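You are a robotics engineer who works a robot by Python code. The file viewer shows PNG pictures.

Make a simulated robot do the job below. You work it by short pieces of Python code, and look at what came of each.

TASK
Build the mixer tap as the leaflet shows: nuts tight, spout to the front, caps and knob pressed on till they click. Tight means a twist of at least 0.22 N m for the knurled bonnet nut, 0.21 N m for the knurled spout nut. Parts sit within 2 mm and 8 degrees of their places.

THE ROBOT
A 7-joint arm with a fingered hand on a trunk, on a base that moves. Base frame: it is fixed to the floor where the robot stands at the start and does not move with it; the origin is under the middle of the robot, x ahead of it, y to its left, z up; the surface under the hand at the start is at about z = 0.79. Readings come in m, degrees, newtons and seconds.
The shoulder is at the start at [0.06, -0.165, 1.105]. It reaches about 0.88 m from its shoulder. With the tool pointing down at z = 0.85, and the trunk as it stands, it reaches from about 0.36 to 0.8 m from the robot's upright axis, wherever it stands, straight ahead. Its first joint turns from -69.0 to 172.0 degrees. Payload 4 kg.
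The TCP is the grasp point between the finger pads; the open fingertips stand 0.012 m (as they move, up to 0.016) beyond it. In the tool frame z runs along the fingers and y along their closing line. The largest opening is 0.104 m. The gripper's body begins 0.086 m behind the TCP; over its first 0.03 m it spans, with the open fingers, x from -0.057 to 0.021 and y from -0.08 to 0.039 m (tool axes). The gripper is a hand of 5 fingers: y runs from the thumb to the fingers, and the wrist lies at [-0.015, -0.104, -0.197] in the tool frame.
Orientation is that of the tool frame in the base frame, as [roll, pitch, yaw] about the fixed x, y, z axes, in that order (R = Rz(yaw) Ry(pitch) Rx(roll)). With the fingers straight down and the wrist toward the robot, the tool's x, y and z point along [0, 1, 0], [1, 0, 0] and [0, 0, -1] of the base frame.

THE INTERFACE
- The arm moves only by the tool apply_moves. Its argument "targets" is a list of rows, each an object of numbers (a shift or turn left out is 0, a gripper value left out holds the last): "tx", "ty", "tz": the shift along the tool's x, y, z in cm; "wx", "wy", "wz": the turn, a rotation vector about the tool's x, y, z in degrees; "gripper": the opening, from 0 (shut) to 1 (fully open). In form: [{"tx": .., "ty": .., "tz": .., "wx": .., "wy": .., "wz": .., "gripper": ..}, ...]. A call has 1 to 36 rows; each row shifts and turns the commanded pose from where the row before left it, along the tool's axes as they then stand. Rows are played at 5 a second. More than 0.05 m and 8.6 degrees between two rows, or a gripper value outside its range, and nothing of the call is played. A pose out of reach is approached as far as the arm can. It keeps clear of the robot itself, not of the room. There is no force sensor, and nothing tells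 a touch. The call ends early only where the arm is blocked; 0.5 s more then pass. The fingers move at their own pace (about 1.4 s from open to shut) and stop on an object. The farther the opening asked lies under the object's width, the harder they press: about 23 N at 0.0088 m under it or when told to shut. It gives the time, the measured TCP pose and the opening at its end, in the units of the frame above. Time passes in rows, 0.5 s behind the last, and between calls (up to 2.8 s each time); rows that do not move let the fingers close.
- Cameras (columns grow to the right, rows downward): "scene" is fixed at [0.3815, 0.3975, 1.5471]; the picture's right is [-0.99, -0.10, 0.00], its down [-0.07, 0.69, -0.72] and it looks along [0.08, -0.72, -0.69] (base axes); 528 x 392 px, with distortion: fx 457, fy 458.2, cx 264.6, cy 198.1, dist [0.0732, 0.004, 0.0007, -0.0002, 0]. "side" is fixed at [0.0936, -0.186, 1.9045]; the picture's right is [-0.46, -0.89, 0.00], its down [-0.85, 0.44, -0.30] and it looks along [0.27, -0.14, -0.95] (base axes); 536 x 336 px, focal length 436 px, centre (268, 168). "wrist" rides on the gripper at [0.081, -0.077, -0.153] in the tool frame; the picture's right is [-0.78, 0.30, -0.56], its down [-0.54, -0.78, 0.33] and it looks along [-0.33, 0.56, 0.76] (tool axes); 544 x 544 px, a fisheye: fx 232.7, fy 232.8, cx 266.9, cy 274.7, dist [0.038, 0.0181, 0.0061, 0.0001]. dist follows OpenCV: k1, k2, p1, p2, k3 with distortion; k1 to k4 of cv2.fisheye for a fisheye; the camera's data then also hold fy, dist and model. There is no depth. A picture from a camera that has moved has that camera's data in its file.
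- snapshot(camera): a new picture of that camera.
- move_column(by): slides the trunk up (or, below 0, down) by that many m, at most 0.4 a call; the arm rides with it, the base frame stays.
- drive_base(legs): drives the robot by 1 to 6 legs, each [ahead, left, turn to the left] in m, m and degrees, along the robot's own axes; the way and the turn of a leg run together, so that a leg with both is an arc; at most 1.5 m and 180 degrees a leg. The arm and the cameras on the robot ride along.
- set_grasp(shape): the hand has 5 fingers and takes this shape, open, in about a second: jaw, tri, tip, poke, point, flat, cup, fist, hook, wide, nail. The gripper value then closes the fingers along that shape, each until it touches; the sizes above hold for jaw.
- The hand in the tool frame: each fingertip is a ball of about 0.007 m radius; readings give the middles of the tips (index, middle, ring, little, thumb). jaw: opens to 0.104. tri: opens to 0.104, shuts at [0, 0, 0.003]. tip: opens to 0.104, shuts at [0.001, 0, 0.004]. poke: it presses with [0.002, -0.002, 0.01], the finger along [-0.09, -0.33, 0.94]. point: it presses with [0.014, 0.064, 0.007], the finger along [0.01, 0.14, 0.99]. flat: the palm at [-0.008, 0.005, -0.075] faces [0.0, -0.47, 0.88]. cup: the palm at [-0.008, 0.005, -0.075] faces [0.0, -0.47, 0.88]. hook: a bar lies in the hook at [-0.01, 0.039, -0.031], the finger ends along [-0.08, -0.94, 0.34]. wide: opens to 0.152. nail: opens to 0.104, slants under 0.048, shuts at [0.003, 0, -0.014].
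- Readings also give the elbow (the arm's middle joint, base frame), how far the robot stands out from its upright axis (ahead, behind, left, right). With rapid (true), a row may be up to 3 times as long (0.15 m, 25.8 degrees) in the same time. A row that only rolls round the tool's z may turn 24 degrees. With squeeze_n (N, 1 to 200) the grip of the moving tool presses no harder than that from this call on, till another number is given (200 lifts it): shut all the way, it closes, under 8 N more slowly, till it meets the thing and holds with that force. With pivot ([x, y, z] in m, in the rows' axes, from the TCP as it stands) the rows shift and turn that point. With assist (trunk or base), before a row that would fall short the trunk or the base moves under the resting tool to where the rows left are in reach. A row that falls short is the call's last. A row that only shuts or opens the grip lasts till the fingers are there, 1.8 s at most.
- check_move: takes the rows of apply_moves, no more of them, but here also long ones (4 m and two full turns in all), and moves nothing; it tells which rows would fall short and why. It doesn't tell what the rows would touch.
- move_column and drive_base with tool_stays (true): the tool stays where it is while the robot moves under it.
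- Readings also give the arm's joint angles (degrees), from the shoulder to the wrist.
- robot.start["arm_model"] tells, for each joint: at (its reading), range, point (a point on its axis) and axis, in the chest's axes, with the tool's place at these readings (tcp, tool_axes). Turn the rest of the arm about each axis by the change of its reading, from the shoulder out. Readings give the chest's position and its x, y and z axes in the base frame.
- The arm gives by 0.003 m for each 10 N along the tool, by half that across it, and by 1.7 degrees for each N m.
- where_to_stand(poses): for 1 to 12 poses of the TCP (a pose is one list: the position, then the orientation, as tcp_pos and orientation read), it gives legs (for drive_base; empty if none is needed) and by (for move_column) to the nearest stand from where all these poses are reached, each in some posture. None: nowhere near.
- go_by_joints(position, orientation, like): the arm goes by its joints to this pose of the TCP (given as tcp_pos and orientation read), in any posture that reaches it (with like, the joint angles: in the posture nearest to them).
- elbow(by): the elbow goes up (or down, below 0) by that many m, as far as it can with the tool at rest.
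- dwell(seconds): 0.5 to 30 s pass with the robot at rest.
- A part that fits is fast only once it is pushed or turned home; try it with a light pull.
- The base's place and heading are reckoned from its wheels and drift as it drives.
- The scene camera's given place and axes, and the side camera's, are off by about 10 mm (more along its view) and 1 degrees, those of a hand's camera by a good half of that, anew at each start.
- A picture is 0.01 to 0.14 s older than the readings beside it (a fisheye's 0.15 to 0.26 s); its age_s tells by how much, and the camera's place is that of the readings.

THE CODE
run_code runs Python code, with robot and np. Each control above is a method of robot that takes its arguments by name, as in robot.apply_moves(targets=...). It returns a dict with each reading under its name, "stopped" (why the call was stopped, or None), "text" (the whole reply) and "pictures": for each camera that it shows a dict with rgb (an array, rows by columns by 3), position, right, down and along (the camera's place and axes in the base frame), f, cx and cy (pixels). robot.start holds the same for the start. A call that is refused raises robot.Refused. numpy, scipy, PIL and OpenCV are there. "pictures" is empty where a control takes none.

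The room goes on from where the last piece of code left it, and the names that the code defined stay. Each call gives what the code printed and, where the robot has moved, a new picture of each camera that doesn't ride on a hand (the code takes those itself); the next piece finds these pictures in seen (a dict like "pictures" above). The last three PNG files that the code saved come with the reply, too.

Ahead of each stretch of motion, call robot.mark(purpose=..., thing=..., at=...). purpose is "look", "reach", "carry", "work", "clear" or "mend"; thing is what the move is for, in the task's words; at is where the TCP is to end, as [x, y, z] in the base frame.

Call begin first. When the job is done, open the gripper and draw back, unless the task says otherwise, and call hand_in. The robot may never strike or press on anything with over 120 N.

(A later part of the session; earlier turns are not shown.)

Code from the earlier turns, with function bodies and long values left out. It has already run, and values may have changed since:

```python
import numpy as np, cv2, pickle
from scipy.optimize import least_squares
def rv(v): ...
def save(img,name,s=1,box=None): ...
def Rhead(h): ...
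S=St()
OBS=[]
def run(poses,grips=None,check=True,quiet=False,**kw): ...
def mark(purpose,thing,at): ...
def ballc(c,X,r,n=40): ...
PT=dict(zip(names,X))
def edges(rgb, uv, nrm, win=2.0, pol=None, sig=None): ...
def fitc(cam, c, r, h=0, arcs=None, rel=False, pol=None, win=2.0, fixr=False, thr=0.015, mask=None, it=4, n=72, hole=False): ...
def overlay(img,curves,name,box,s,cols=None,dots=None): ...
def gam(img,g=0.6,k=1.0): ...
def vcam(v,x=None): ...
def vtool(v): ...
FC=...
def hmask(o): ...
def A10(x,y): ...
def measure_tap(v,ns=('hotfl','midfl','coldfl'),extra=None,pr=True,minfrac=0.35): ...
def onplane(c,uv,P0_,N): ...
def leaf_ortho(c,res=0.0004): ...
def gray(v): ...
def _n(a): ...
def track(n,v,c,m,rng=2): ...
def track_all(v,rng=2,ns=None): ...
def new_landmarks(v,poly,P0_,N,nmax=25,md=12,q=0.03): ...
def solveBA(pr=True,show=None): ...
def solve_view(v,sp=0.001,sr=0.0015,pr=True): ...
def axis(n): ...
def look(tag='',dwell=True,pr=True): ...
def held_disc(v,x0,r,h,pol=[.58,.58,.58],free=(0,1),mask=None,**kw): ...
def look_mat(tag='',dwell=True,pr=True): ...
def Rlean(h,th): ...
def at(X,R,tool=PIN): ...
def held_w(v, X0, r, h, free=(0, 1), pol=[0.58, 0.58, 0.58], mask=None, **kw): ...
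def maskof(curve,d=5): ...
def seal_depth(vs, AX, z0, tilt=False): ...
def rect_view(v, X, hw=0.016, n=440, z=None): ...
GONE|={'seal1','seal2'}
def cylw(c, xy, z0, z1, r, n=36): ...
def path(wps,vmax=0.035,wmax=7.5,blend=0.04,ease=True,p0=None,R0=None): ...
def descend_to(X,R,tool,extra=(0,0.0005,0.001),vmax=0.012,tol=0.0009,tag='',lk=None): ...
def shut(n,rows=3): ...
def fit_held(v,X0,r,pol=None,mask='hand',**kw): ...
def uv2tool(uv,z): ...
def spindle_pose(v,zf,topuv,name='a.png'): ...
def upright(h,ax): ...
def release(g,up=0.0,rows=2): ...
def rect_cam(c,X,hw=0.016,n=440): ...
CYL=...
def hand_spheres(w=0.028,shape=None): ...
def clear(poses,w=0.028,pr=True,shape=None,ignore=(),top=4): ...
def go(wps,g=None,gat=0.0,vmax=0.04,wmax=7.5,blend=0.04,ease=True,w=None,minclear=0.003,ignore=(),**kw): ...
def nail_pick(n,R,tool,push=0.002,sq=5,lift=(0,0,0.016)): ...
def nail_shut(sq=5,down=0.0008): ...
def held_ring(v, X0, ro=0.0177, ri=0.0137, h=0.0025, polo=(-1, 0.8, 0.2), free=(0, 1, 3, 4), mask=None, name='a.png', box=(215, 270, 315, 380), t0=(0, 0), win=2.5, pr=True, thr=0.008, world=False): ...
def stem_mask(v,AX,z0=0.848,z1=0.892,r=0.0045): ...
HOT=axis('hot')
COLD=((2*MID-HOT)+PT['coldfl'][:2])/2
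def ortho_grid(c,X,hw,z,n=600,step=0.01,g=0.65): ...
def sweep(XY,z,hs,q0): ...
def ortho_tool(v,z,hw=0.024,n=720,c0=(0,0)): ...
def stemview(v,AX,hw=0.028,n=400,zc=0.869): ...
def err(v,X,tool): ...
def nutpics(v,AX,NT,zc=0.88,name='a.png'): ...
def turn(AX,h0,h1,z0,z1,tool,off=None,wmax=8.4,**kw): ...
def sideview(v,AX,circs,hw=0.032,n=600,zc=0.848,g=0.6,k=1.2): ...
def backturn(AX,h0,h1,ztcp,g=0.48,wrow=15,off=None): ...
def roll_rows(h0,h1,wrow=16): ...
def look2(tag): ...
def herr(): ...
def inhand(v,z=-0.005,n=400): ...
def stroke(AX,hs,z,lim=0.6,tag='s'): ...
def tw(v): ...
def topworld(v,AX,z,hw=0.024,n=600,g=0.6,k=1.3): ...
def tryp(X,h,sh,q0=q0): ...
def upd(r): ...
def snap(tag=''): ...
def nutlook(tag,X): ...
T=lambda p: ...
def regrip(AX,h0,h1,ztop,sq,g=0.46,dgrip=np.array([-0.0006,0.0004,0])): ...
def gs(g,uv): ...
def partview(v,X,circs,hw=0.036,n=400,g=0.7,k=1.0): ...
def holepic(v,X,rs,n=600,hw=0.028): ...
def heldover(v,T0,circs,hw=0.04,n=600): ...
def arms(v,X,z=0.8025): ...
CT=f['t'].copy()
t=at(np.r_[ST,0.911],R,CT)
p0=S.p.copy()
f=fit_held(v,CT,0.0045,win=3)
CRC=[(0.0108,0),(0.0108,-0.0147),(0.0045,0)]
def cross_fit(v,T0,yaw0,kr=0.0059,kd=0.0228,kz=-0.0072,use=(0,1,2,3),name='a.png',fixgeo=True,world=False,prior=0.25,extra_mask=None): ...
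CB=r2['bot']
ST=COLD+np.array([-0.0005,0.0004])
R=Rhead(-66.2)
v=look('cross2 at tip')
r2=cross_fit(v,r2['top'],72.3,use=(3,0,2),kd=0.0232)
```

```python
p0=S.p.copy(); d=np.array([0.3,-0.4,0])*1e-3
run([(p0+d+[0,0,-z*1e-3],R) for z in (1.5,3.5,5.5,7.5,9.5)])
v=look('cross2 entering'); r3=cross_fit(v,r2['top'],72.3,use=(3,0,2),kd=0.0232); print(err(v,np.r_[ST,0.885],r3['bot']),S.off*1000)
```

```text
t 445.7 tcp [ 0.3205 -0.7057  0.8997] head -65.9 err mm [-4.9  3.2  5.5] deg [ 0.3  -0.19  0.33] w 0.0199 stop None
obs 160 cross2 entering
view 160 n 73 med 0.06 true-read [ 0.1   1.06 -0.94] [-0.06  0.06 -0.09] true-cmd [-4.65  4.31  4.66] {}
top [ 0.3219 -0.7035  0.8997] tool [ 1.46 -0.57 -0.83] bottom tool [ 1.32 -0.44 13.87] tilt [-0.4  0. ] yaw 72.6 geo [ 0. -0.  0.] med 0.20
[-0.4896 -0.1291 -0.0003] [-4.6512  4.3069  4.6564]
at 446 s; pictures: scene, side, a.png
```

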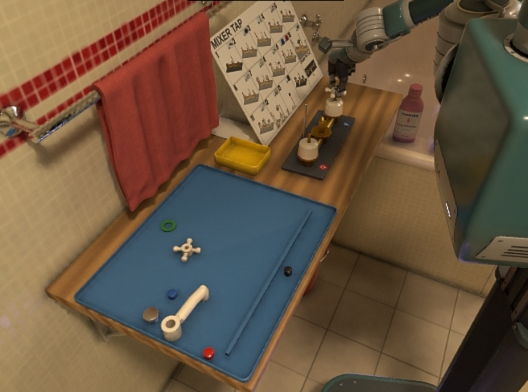

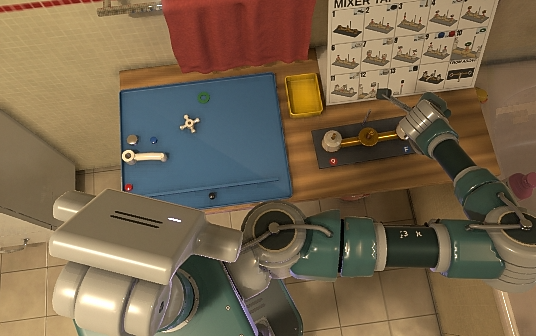

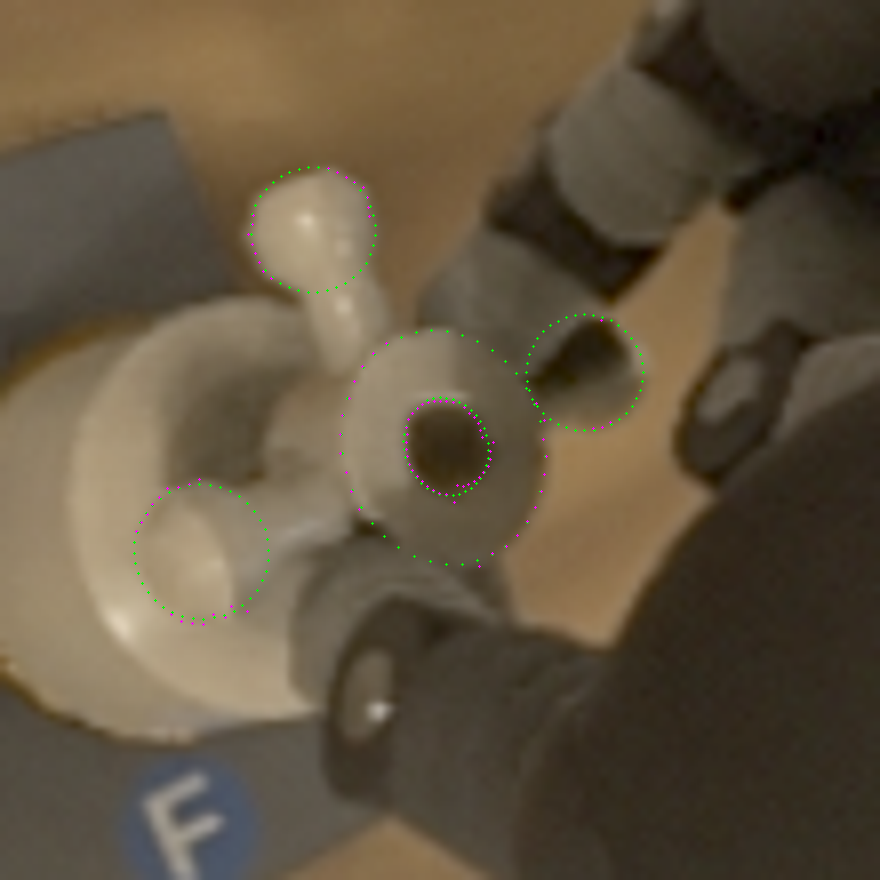

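```python
p0=S.p.copy(); d=np.array([-0.2,0,0])*1e-3
run([(p0+d+[0,0,-z*1e-3],R) for z in (3,8,12.5,16,18,19.2)])
v=look('cross2 down'); r3=cross_fit(v,r2['top'],72.3,use=(3,0,2),kd=0.0232); print(err(v,np.r_[COLD,0.8667],r3['bot']),S.off*1000)
```

```text
t 447.8 tcp [ 0.3189 -0.7053  0.8809] head -65.9 err mm [-6.4  3.6  5.9] deg [ 0.25 -0.32  0.33] w 0.02 stop None
obs 161 cross2 down
view 161 n 68 med 0.05 true-read [ 0.7   0.48 -0.17] [ 0.03  0.07 -0.14] true-cmd [-5.35  4.02  5.82] {}
top [ 0.3209 -0.7023  0.8845] tool [ 1.97 -2.06 -3.68] bottom tool [ 2.47 -1.39 11.  ] tilt [-1.3 -3.1] yaw 73.7 geo [-0.  0.  0.] med 0.25
[ 0.2511 -1.565  -3.1486] [-5.3471  4.0193  5.8227]
at 448 s; pictures: scene, side, a.png
```

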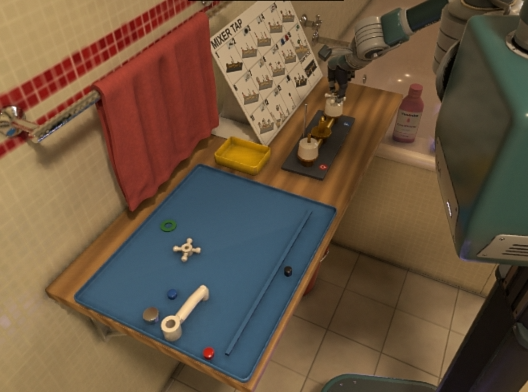

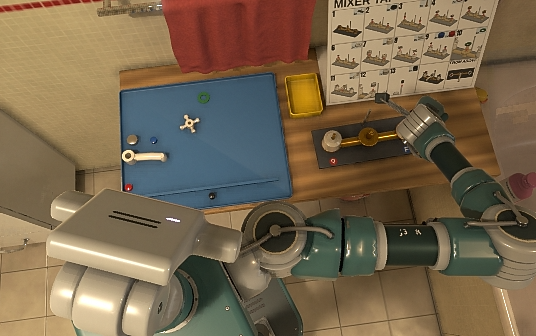

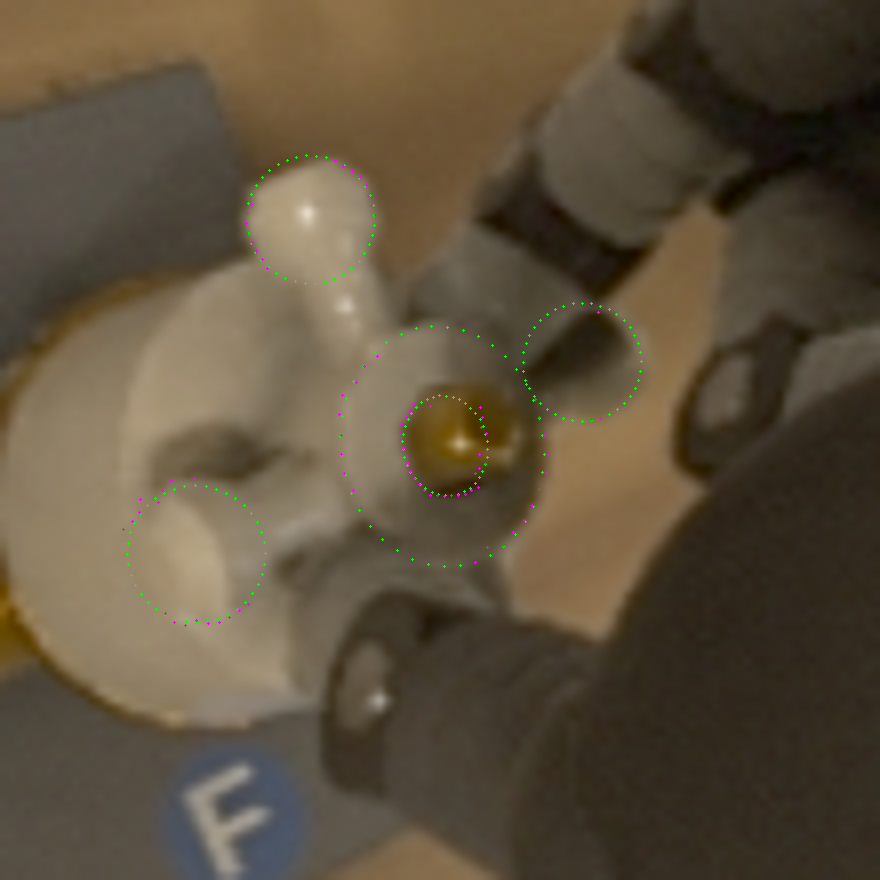

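```python
CYL['coldcr']=(COLD[0],COLD[1],0.03,0.882)
mark('clear','cross handle',np.r_[COLD[:2],0.915])
run([(S.p,R)]*3,[0.29,None,None],check=False,squeeze_n=200); print(S.last['width'])
go([(S.p+[0,0,0.034],R,0.02)],ignore=('coldsh','coldsp','coldnut','coldfl','coldcr'))
v=look('cross2 placed'); r3=cross_fit(v,np.r_[COLD,0.8815],72.3,use=(3,0,2,1),kd=0.0232,world=True,extra_mask=stem_mask(v,COLD,0.882,0.891,0.0042))
save(sideview(v,COLD,[(0.0108,0.8815),(0.0108,0.8668),(0.0037,0.890),(0.0227,0.863)],hw=0.035,zc=0.875,g=0.7,k=1,n=700),'b.png')
```

```text
t 450.0 tcp [ 0.3215 -0.7055  0.88  ] head -65.9 err mm [-3.7  3.4  5. ] deg [ 0.35 -0.28  0.33] w 0.0306 stop None
0.0306
t 451.1 tcp [ 0.3212 -0.7043  0.9129] head -65.9 err mm [-4.1  4.6  3.9] deg [ 0.25 -0.32  0.33] w 0.0306 stop None
obs 162 cross2 placed
view 162 n 72 med 0.05 true-read [-0.84  0.7   0.06] [-0.06  0.03 -0.11] true-cmd [-4.99  5.25  3.46] {}
top [ 0.3206 -0.704   0.8816] tool [-0.03  0.48 30.89] bottom tool [-0.02  0.89 45.58] tilt [-1.2 -0.9] yaw 72.9 geo [ 0. -0.  0.] med 0.25
at 452 s; pictures: scene, side, a.png, b.png
```

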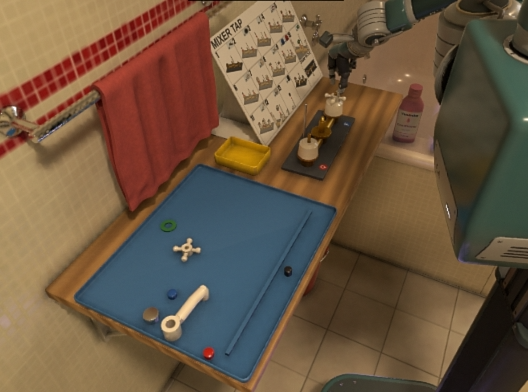

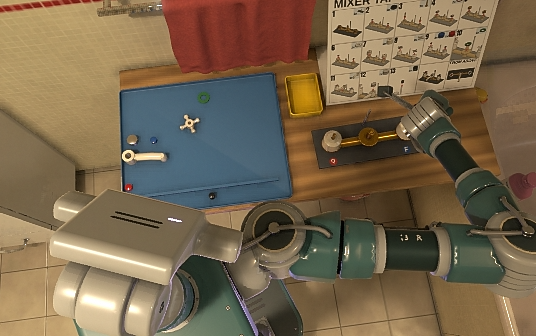

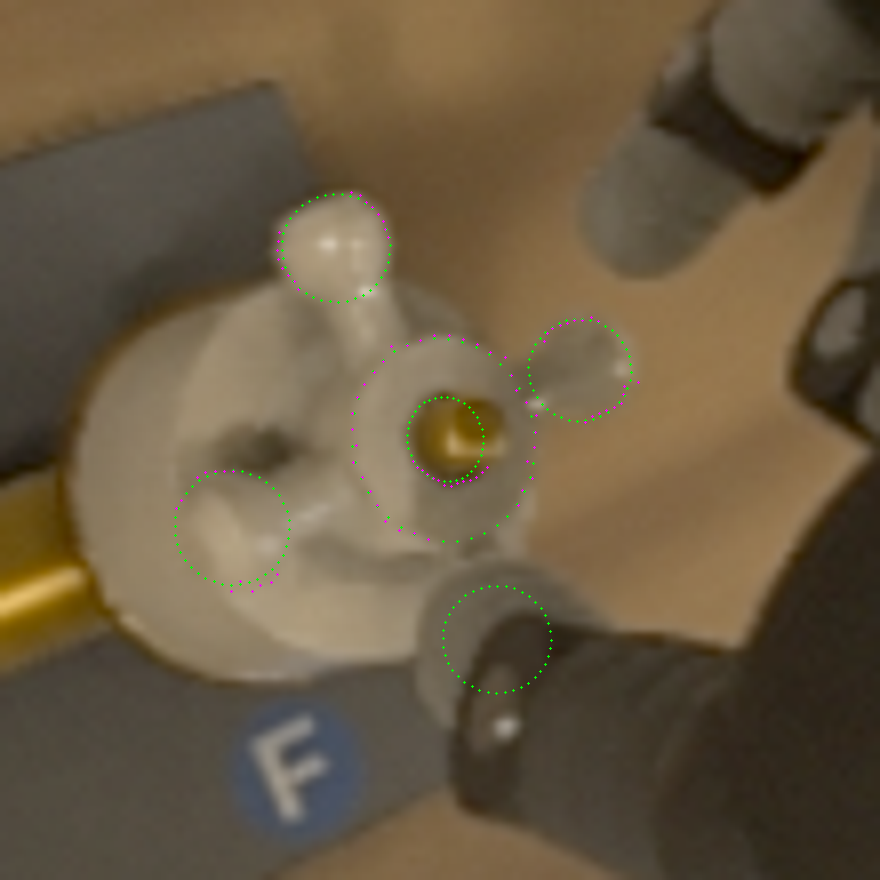

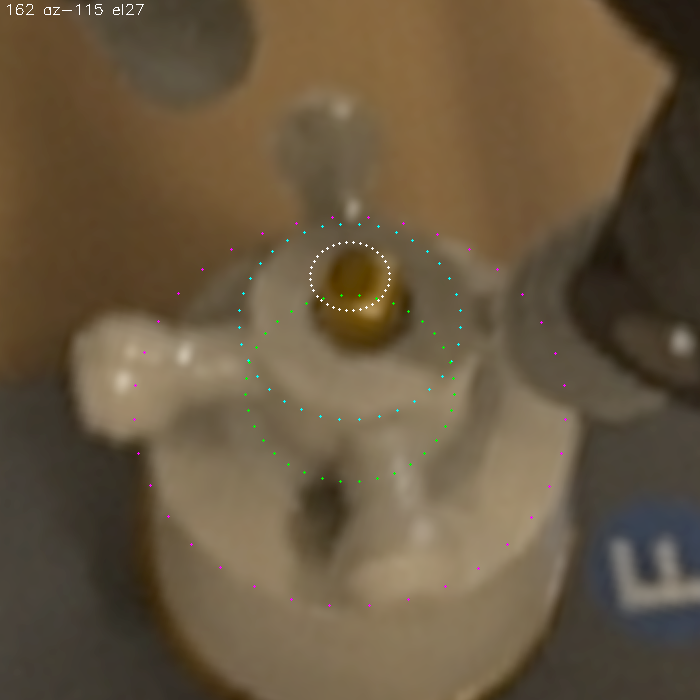

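```python
_=measure_tap(v,('midfl','coldfl'))
c=vcam(v); m=hmask(OBS[v])
for nm,r_,z,pol,arcs in (('flange',0.026,0.8312,None,[(-60,60)]),):
    pass
cs=[(0.026,0.8317),(0.026,0.829),(0.0247,0.8317),(0.0227,0.8627),(0.0108,0.8815)]
save(np.hstack([sideview(162,COLD,cs,hw=0.04,zc=0.852,g=0.7,k=1,n=700),sideview(159,COLD,cs,hw=0.04,zc=0.852,g=0.7,k=1,n=700)]),'b.png')
cs2=[(0.026,0.8317),(0.026,0.829),(0.0125,0.849),(0.0177,0.8372)]
save(np.hstack([sideview(102,COLD,cs2,hw=0.04,zc=0.852,g=0.7,k=1,n=700),sideview(143,COLD,cs2,hw=0.04,zc=0.852,g=0.7,k=1,n=700)]),'a.png')
```

```text
midfl [-0.08  0.38] 0.97
coldfl [1.15 1.4 ] 0.40
at 452 s; pictures: b.png, a.png
```

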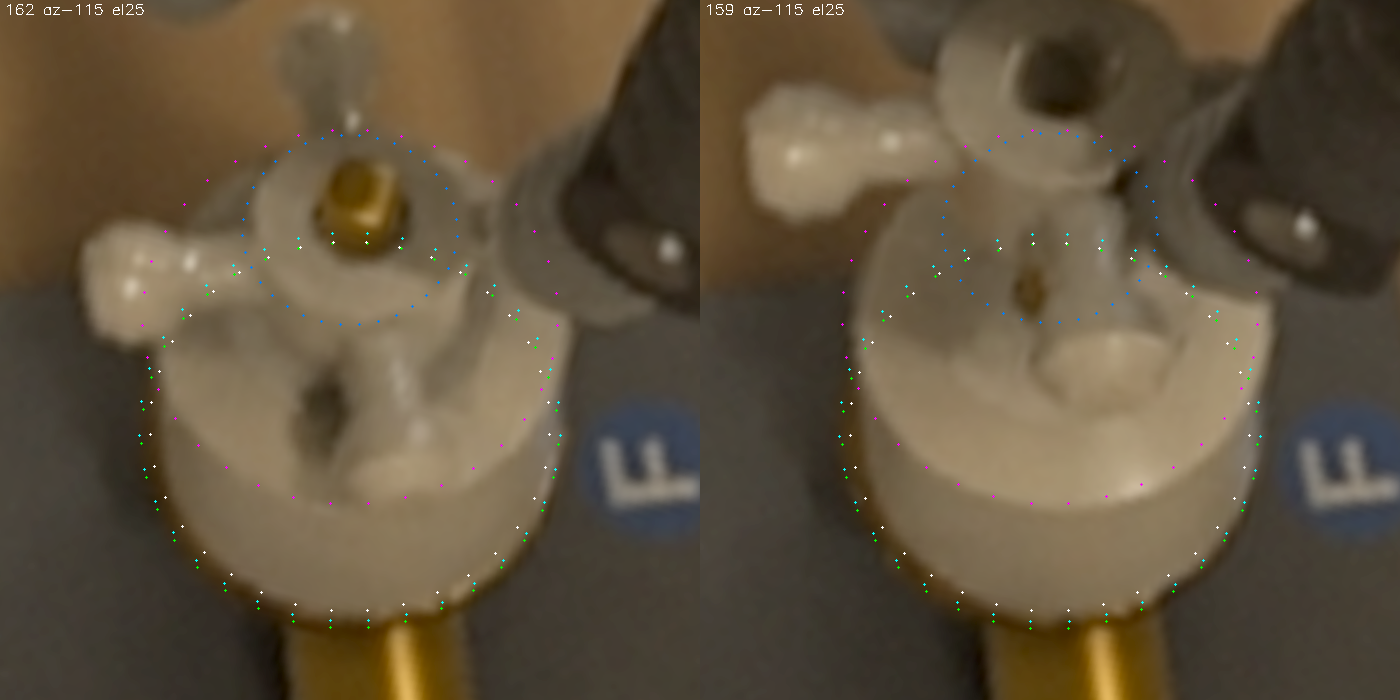

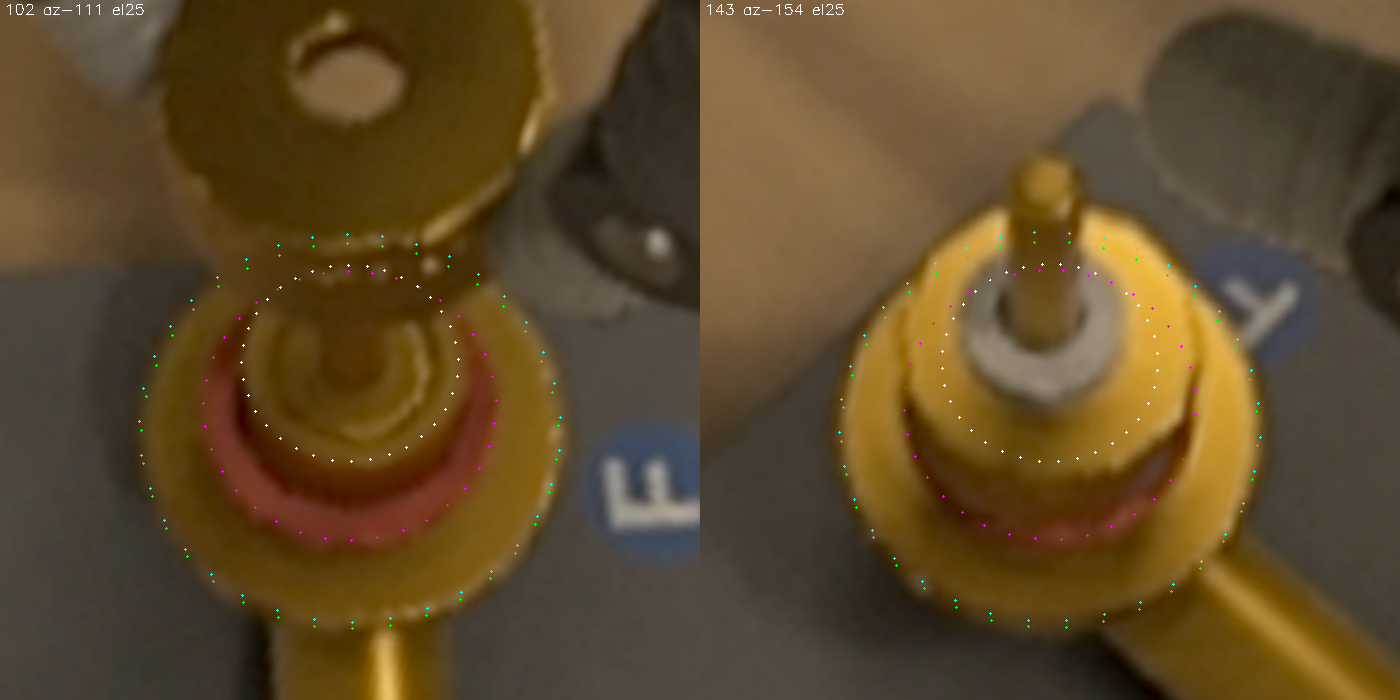

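```python
mark('reach','cross handle',np.r_[PT['cross1'][:2],0.808])
R=Rhead(-44.6); S.off=np.array([-0.0062,0.005,0.0055]); S.offR=np.eye(3)
CT=np.array([0.0006,-0.0004,-0.0012])
t=at(np.r_[PT['cross1'][:2],0.8094+0.018],R,CT)
go([(np.array([0.36,-0.62,0.918]),Rhead(-66)),(np.array([0.45,-0.49,0.912]),Rhead(-62)),(t+[-0.012,-0.02,0.028],R),(t,R,0.02)],vmax=0.045,ignore=('cross1','coldsp','coldcr'))
v=look_mat('above cross1'); print(S.off*1000,tw(v),OBS[v]['tips'][[0,1,4]]*1000)
p,Rv=vtool(v); print(Rv.T@(PT['cross1']-p)*1000)
r1=cross_fit(v,PT['cross1'],0.6,use=(0,3,1),kd=0.0232,world=True,prior=20)
```

```text
t 455.9 tcp [ 0.617  -0.2071  0.8271] head -44.6 err mm [-5.9  5.5  6.4] deg [-0.   -0.    0.03] w 0.0306 stop None
obs 163 above cross1
view 163 n 2 med 0.09 true-read [-0.1  -0.23  0.34] [-0.01 -0.01 -0.06] true-cmd [-5.98  5.59  7.24] {'cross1': [0.0, -0.0]}
[-5.9839  5.5852  7.2424] [-0.01 -0.01 -0.03] [[  0.5  22.1   4. ]
 [ -9.2  -4.7 -47.4]
 [  0.2 -22.6   3.2]]
[ 0.0324 -0.1473 18.5643]
top [ 0.6169 -0.207   0.8094] tool [ 0.07 -0.01 18.59] bottom tool [-0.2   0.59 33.28] tilt [-2.4 -0.9] yaw 1.0 geo [-0.  0. -0.] med 0.25
at 456 s; pictures: scene, side, a.png
```

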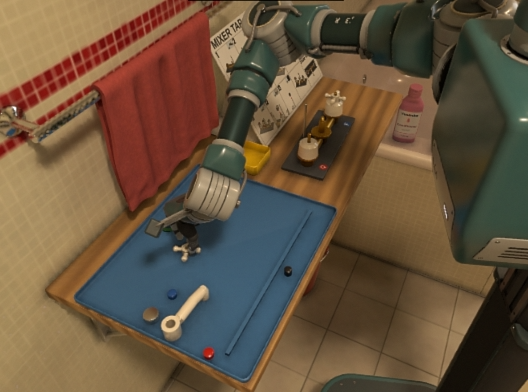

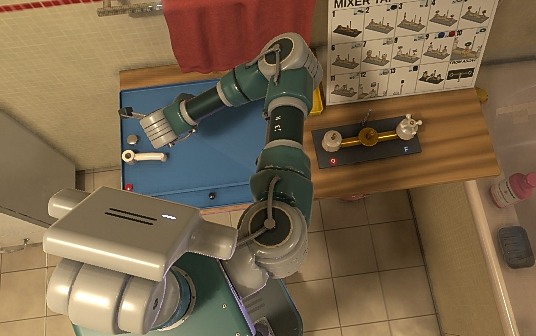

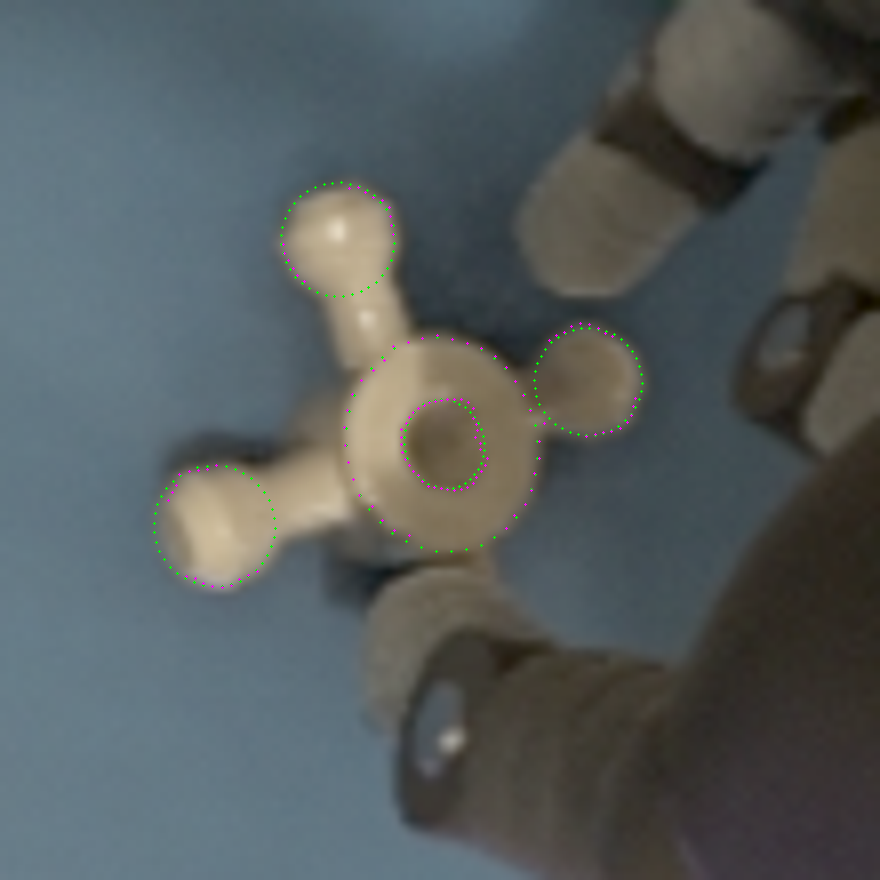

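```python
go([(at(np.r_[PT['cross1'][:2],0.8094+0.008],R,CT),R,0.008),(at(np.r_[PT['cross1'][:2],0.8092],R,CT),R,0.006)],ignore=('cross1',))
v=look_mat('cross1 low',pr=False); p,Rv=vtool(v); e=err(v,PT['cross1'],CT); print(e,S.off*1000)
p1=S.p+np.clip(e,-1.5,1.5)*1e-3*(np.abs(e)>0.6)
run([(p1,S.R)]*3,[None,0.0,None],check=False,squeeze_n=7)
GONE.add('cross1'); FC.pop('cross1')
v=look_mat('cross1 gripped'); p,Rv=vtool(v); zt=p[2]-0.8094; print(zt,OBS[v]['tips'][[0,1,4]]*1000,S.last['width'])
r1=cross_fit(v,[0.0003,-0.0004,zt],0.8,use=(0,3,1),kd=0.0232,prior=20,name='b.png')
assert 0.017<S.last['width']<0.024
CT=r1['top']; R=Rhead(-63.5); S.off=np.array([-0.0058,0.0043,0.0045]); S.offR=np.eye(3)
mark('carry','cross handle',np.r_[HOT[:2],0.88])
t=at(np.r_[HOT[:2],0.9105],R,CT); p0=S.p.copy()
go([(p0+[-0.003,-0.003,0.03],S.R,0.02),(np.array([0.47,-0.44,0.90]),Rhead(-60)),(t+[0.015,0.012,0.006],R),(t,R,0.012)],vmax=0.045)
v=look('cross1 over hot'); print(S.off*1000,tw(v),S.last['joint angles'],S.last['width'])
r2=cross_fit(v,CT,72.3,use=(3,0,2),kd=0.0232); print(err(v,np.r_[HOT[:2],0.893],r2['bot']))
```

```text
t 457.7 tcp [ 0.6172 -0.2075  0.808 ] head -44.6 err mm [-5.5  5.7  7.2] deg [-0.07  0.07  0.03] w 0.0306 stop None
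obs 164 cross1 low
[ 0.2522 -0.5553  0.2588] [-6.2355  6.1406  7.1615]
t 459.8 tcp [ 0.6173 -0.2075  0.808 ] head -44.6 err mm [-5.4  5.7  7.2] deg [-0.   -0.    0.03] w 0.0182 stop None
obs 165 cross1 gripped
view 165 n 0 med 0.00 true-read [0. 0. 0.] [0. 0. 0.] true-cmd [-5.37  5.71  7.34] {}
-0.0012999999999999678 [[  1.1  15.3   3.9]
 [ -8.1  -2.9 -54.4]
 [  0.6 -18.    2.5]] 0.0185
top [ 0.6171 -0.2056  0.8094] tool [ 1.26 -1.52 -1.3 ] bottom tool [ 0.82 -1.   13.38] tilt [-2.7 -0.2] yaw 2.6 geo [ 0.  0. -0.] med 0.28
close: {'hotsp': (0.0041, 'tipT')}
t 464.2 tcp [ 0.3815 -0.5153  0.9109] head -63.3 err mm [-6.5  4.6  6.2] deg [-0.04 -0.13  0.23] w 0.0187 stop None
obs 166 cross1 over hot
view 166 n 68 med 0.04 true-read [-0.18 -0.16 -0.97] [ 0.01 -0.04 -0.  ] true-cmd [-6.7   4.41  5.33] {}
[-6.7036  4.4105  5.3324] [-0.03 -0.17  0.23] [84.6, 112.1, -120.0, 136.8, -155.2, 72.3, -72.0] 0.0187
top [ 0.3825 -0.5136  0.9114] tool [ 1.88 -1.12 -1.36] bottom tool [ 1.71 -1.22 13.34] tilt [-0.   0.6] yaw 72.4 geo [0. 0. 0.] med 0.28
[ 0.3365 -0.0342 -3.6926]
at 465 s; pictures: scene, side, b.png, a.png
```

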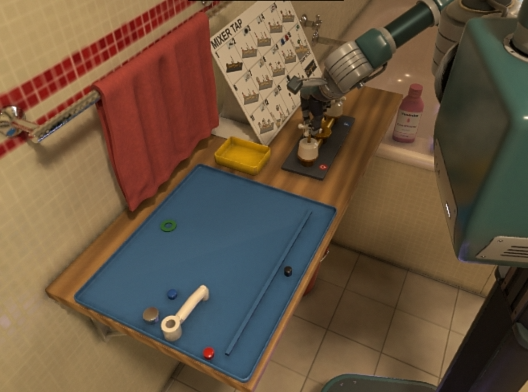

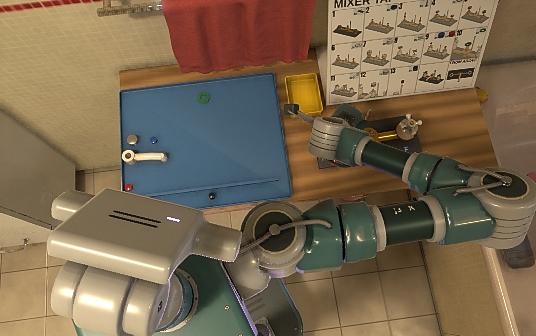

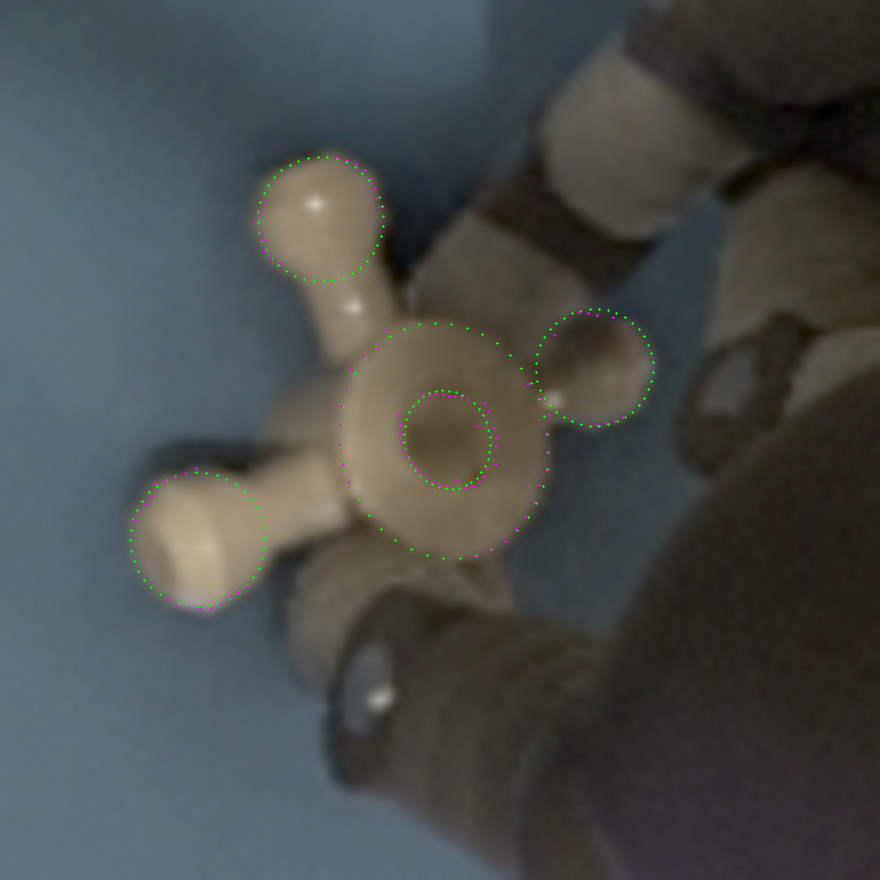

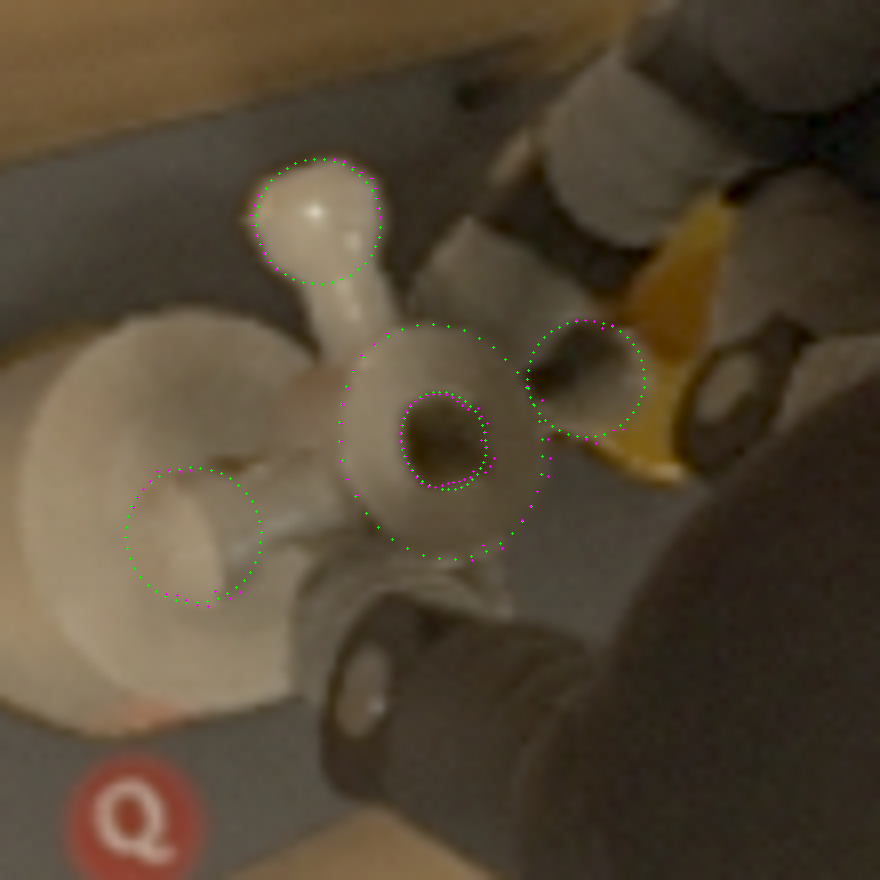

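```python
p0=S.p.copy(); d=np.array([0.3,0.2,0])*1e-3
run([(p0+d+[0,0,-z*1e-3],R) for z in (2,4.5,6.5,8.5,10.5,12)])
v=look('cross1 entering'); r3=cross_fit(v,r2['top'],72.3,use=(3,0,2),kd=0.0232); e=err(v,np.r_[HOT[:2],0.885],r3['bot']); print(e,S.off*1000)
```

```text
t 466.4 tcp [ 0.384  -0.5142  0.8988] head -63.2 err mm [-4.3  5.5  6.1] deg [-0.04 -0.13  0.33] w 0.0187 stop None
obs 167 cross1 entering
view 167 n 66 med 0.04 true-read [-0.91 -0.59 -1.36] [-0.01 -0.05  0.  ] true-cmd [-5.04  4.88  4.75] {}
top [ 0.3846 -0.5125  0.8988] tool [ 2.18 -1.39 -1.37] bottom tool [ 2.52 -1.51 13.33] tilt [ 1.  -1.2] yaw 72.6 geo [0. 0. 0.] med 0.22
[-2.2252 -1.3321  0.8809] [-5.0383  4.8831  4.7479]
at 467 s; pictures: scene, side, a.png
```

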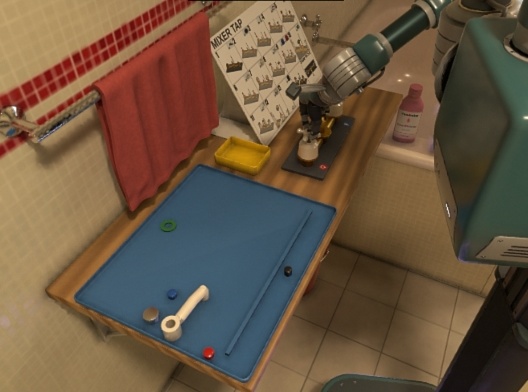

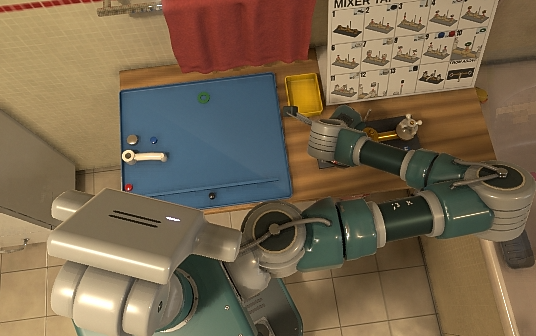

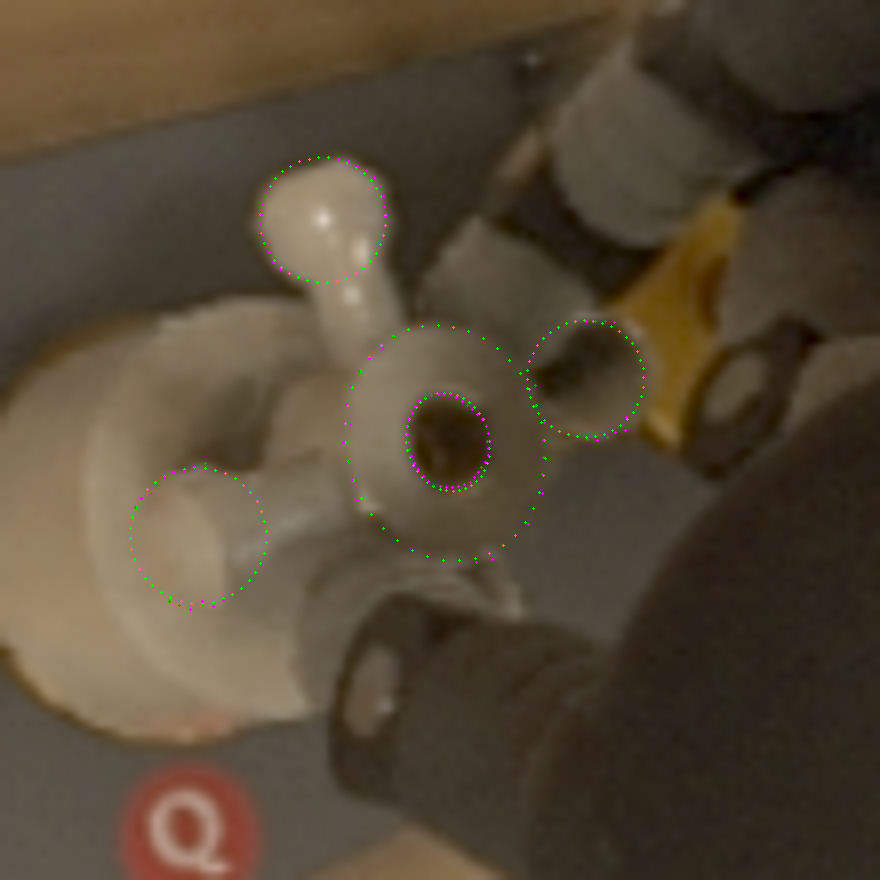

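```python
p0=S.p.copy(); d=np.array([-1.8,-0.9,0])*1e-3
run([(p0+d+[0,0,-z*1e-3],R) for z in (1,5,10,14,17,18.3)])
v=look('cross1 down'); r3=cross_fit(v,r2['top'],72.3,use=(3,0,2),kd=0.0232,extra_mask=stem_mask(v,HOT,0.882,0.891,0.0042)); print(err(v,np.r_[HOT[:2],0.866],r2['bot']),S.off*1000)
```

```text
t 468.8 tcp [ 0.3819 -0.5158  0.8797] head -63.3 err mm [-4.6  4.8  5.3] deg [-0.04 -0.13  0.23] w 0.0184 stop None
obs 168 cross1 down
view 168 n 66 med 0.04 true-read [-0.04  0.31  0.18] [-0.04 -0.08  0.01] true-cmd [-5.16  4.88  5.19] {}
top [ 0.3835 -0.5102  0.8882] tool [ 4.38 -3.88 -8.62] bottom tool [ 4.35 -4.29  6.08] tilt [1.3 0.6] yaw 72.3 geo [ 0. -0. -0.] med 0.22
[ 0.2862  0.2104 -0.2452] [-5.1627  4.8777  5.186 ]
at 469 s; pictures: scene, side, a.png
```

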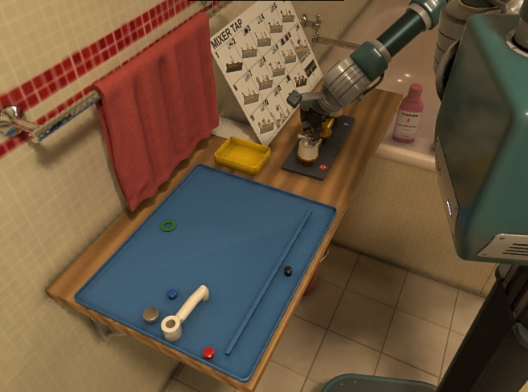

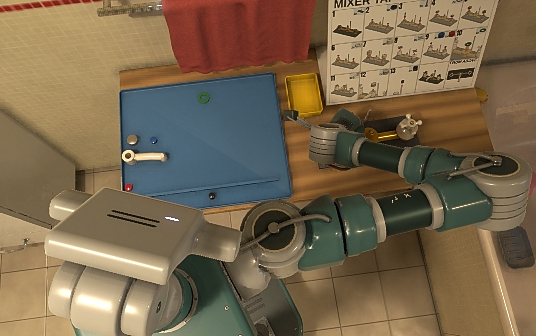

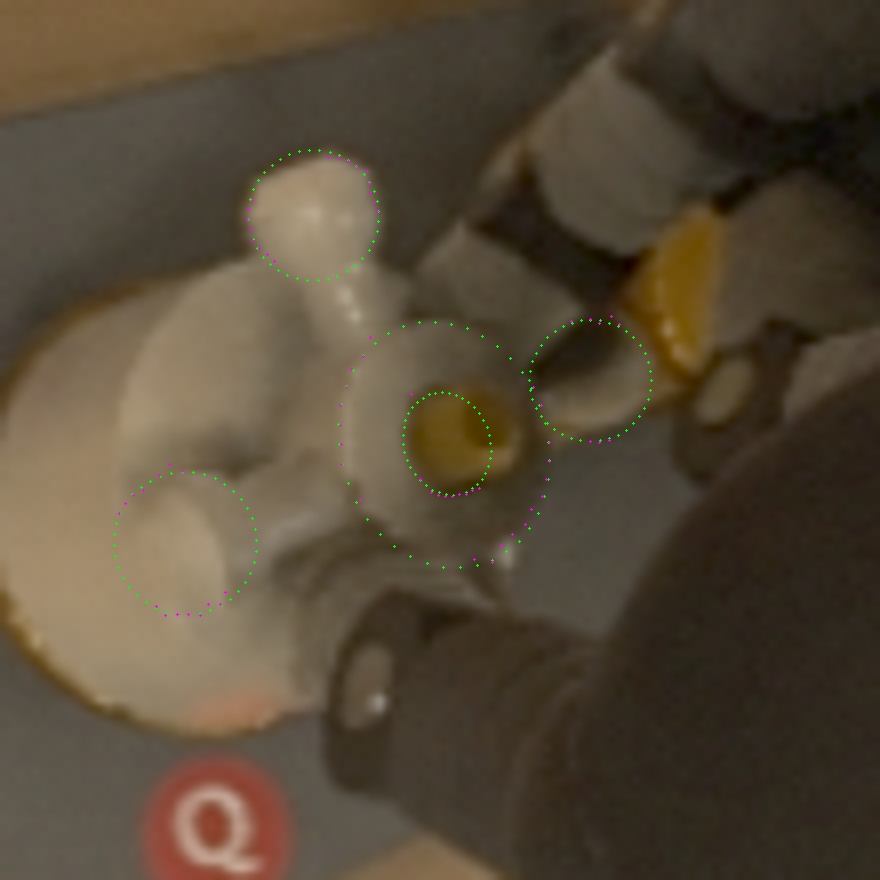

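```python
CYL['hotcr']=(HOT[0],HOT[1],0.03,0.882)
mark('clear','cross handle',np.r_[HOT[:2],0.91])
run([(S.p,R)]*3,[0.29,None,None],check=False,squeeze_n=200); print(S.last['width'])
go([(S.p+[0,0,0.03],R,0.02)],ignore=('hotsh','hotsp','hotnut','hotfl','hotcr'))
v=look('cross1 placed'); r3=cross_fit(v,np.r_[HOT[:2],0.8808],72.3,use=(3,0,2),kd=0.0232,world=True,extra_mask=stem_mask(v,HOT,0.882,0.891,0.0042),name=None)
cs=[(0.026,0.831),(0.0037,0.890),(0.0247,0.831),(0.0227,0.862),(0.0108,0.8808)]
save(np.hstack([sideview(v,HOT,cs,hw=0.04,zc=0.858,g=0.7,k=1,n=600),sideview(v,COLD,cs,hw=0.04,zc=0.858,g=0.7,k=1,n=600)]),'b.png')
ims=[]
for n in ('blue','red'):
    L_=[]
    for i in range(len(OBS)):
        c=vcam(i); uv=c.proj(PT[n][None])[0]
        if np.hypot(*(uv-272))<258 and not hmask(OBS[i])[int(uv[1]),int(uv[0])] and (PT[n]-c.p)@c.ray(uv[None])[0]>0: L_.append((round(float(np.linalg.norm(c.p-PT[n])),3),i))
    L_=sorted(L_); print(n,L_[:14])
    ids=[i for _,i in L_][:12:3]
    ims.append(np.hstack([partview(i,np.r_[PT[n][:2],0.799],[(0.009,0.803),(0.009,0.7945)],hw=0.02,n=300,g=0.55) for i in ids]))
save(np.vstack(ims),'a.png')
```

```text
t 471.2 tcp [ 0.3825 -0.5161  0.8785] head -63.3 err mm [-4.   4.5  4.1] deg [-0.04 -0.13  0.23] w 0.0315 stop None
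0.0315
t 472.2 tcp [ 0.3815 -0.5155  0.9096] head -63.3 err mm [-5.   5.1  5.2] deg [-0.04 -0.13  0.23] w 0.0315 stop None
obs 169 cross1 placed
view 169 n 67 med 0.05 true-read [-0.78  0.15 -0.25] [-0.01 -0.05  0.  ] true-cmd [-5.7   5.32  4.76] {}
top [ 0.3828 -0.5144  0.8808] tool [ 2.06  0.1  28.33] bottom tool [ 2.    0.72 43.02] tilt [-2.3 -1.1] yaw 74.2 geo [ 0. -0.  0.] med 0.33
blue [(0.151, 164), (0.152, 165), (0.171, 163), (0.173, 151), (0.19, 56), (0.198, 150), (0.199, 57), (0.202, 55), (0.228, 38), (0.229, 37), (0.25, 36), (0.259, 101), (0.406, 1), (0.534, 0)]
red [(0.176, 38), (0.177, 37), (0.205, 36), (0.345, 100), (0.355, 99), (0.394, 1), (0.525, 0), (0.627, 77), (0.627, 81), (0.627, 82), (0.628, 87), (0.628, 91), (0.628, 92), (0.629, 86)]
at 473 s; pictures: scene, side, b.png, a.png
```

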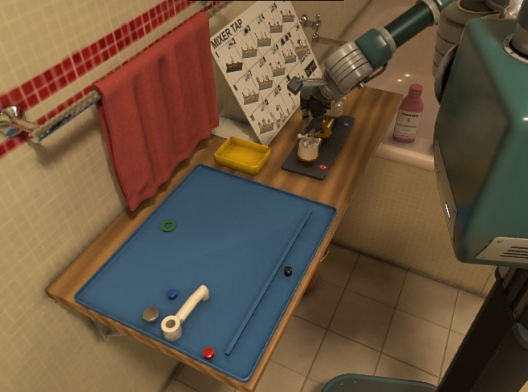

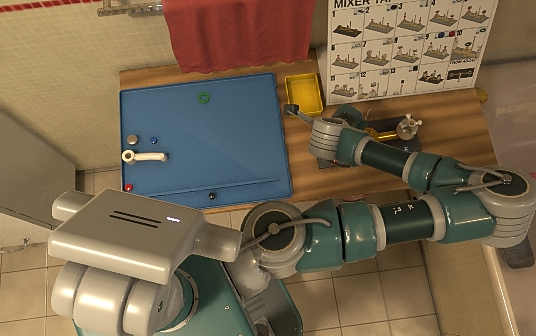

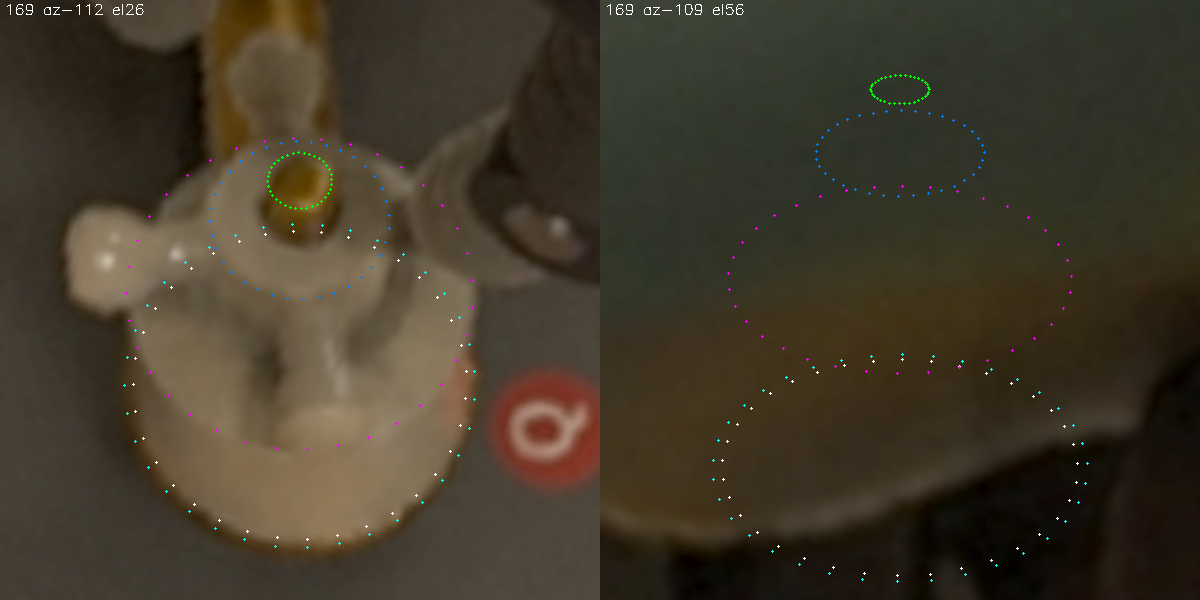

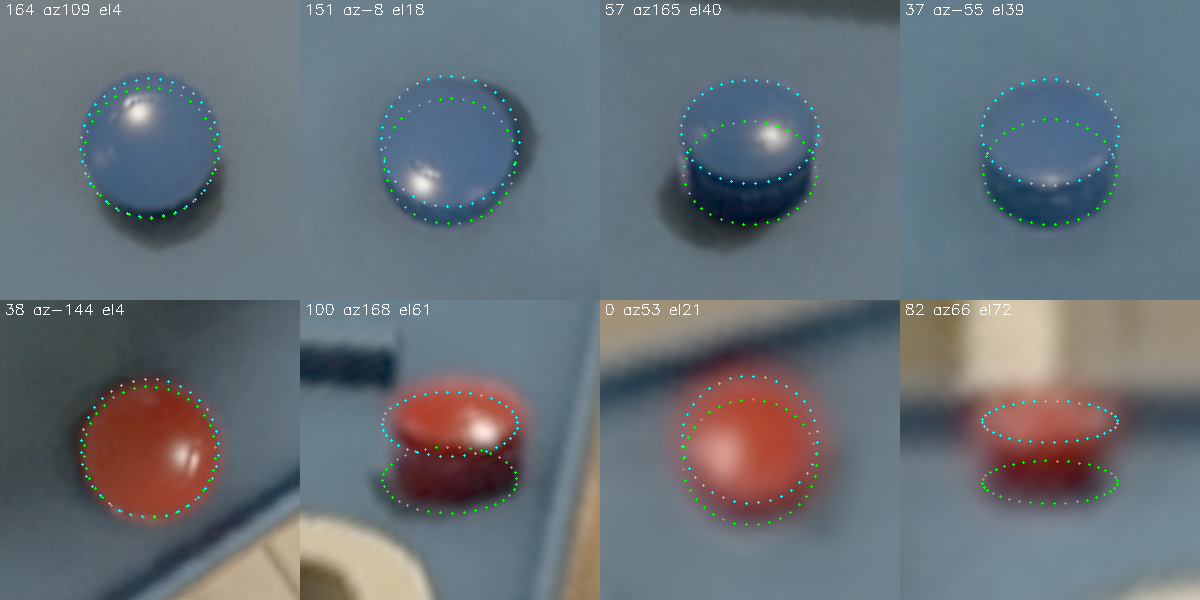

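```python
save(np.hstack([ortho_grid(vcam(38),PT['red'],0.04,0.8025,step=0.005,g=0.55),ortho_grid(vcam(36),PT['red'],0.04,0.8025,step=0.005,g=0.55)]),'a.png')
for n,ids,pol in (('red',(36,37,38),[-0.7,0.4,0.55]),('blue',(163,164,165,151,57,37),[0.3,0.1,-0.5])):
    for i in ids:
        f=fitc(vcam(i),np.r_[PT[n][:2],0.803],0.0092,pol=pol,win=2.5,arcs=[(100,260)],rel=True) if False else fitc(vcam(i),np.r_[PT[n][:2],0.803],0.0092,pol=None,win=2.0)
        if f: print(n,i,f['c'][:2].round(4),round(f['r']*1000,2),round(f['frac'],2),round(f['rms'],2))
save(np.hstack([partview(i,np.r_[PT['blue'][:2],0.799],[],hw=0.014,n=400,g=0.5,k=1.3) for i in (56,57,37)]),'b.png')
```

```text
red 36 [0.5282 0.0089] 8.95 1.0 0.11
red 37 [0.5282 0.009 ] 8.99 1.0 0.16
red 38 [0.5287 0.0091] 8.96 1.0 0.15
blue 163 [ 0.6203 -0.1011] 8.93 0.96 0.17
blue 164 [ 0.6203 -0.1005] 8.96 0.99 0.18
blue 165 [ 0.6211 -0.1009] 8.97 0.99 0.18
blue 151 [ 0.6205 -0.1007] 8.9 0.92 0.22
blue 57 [ 0.6201 -0.1014] 8.77 0.92 0.21
blue 37 [ 0.6207 -0.1012] 8.84 0.94 0.2
at 473 s; pictures: a.png, b.png
```

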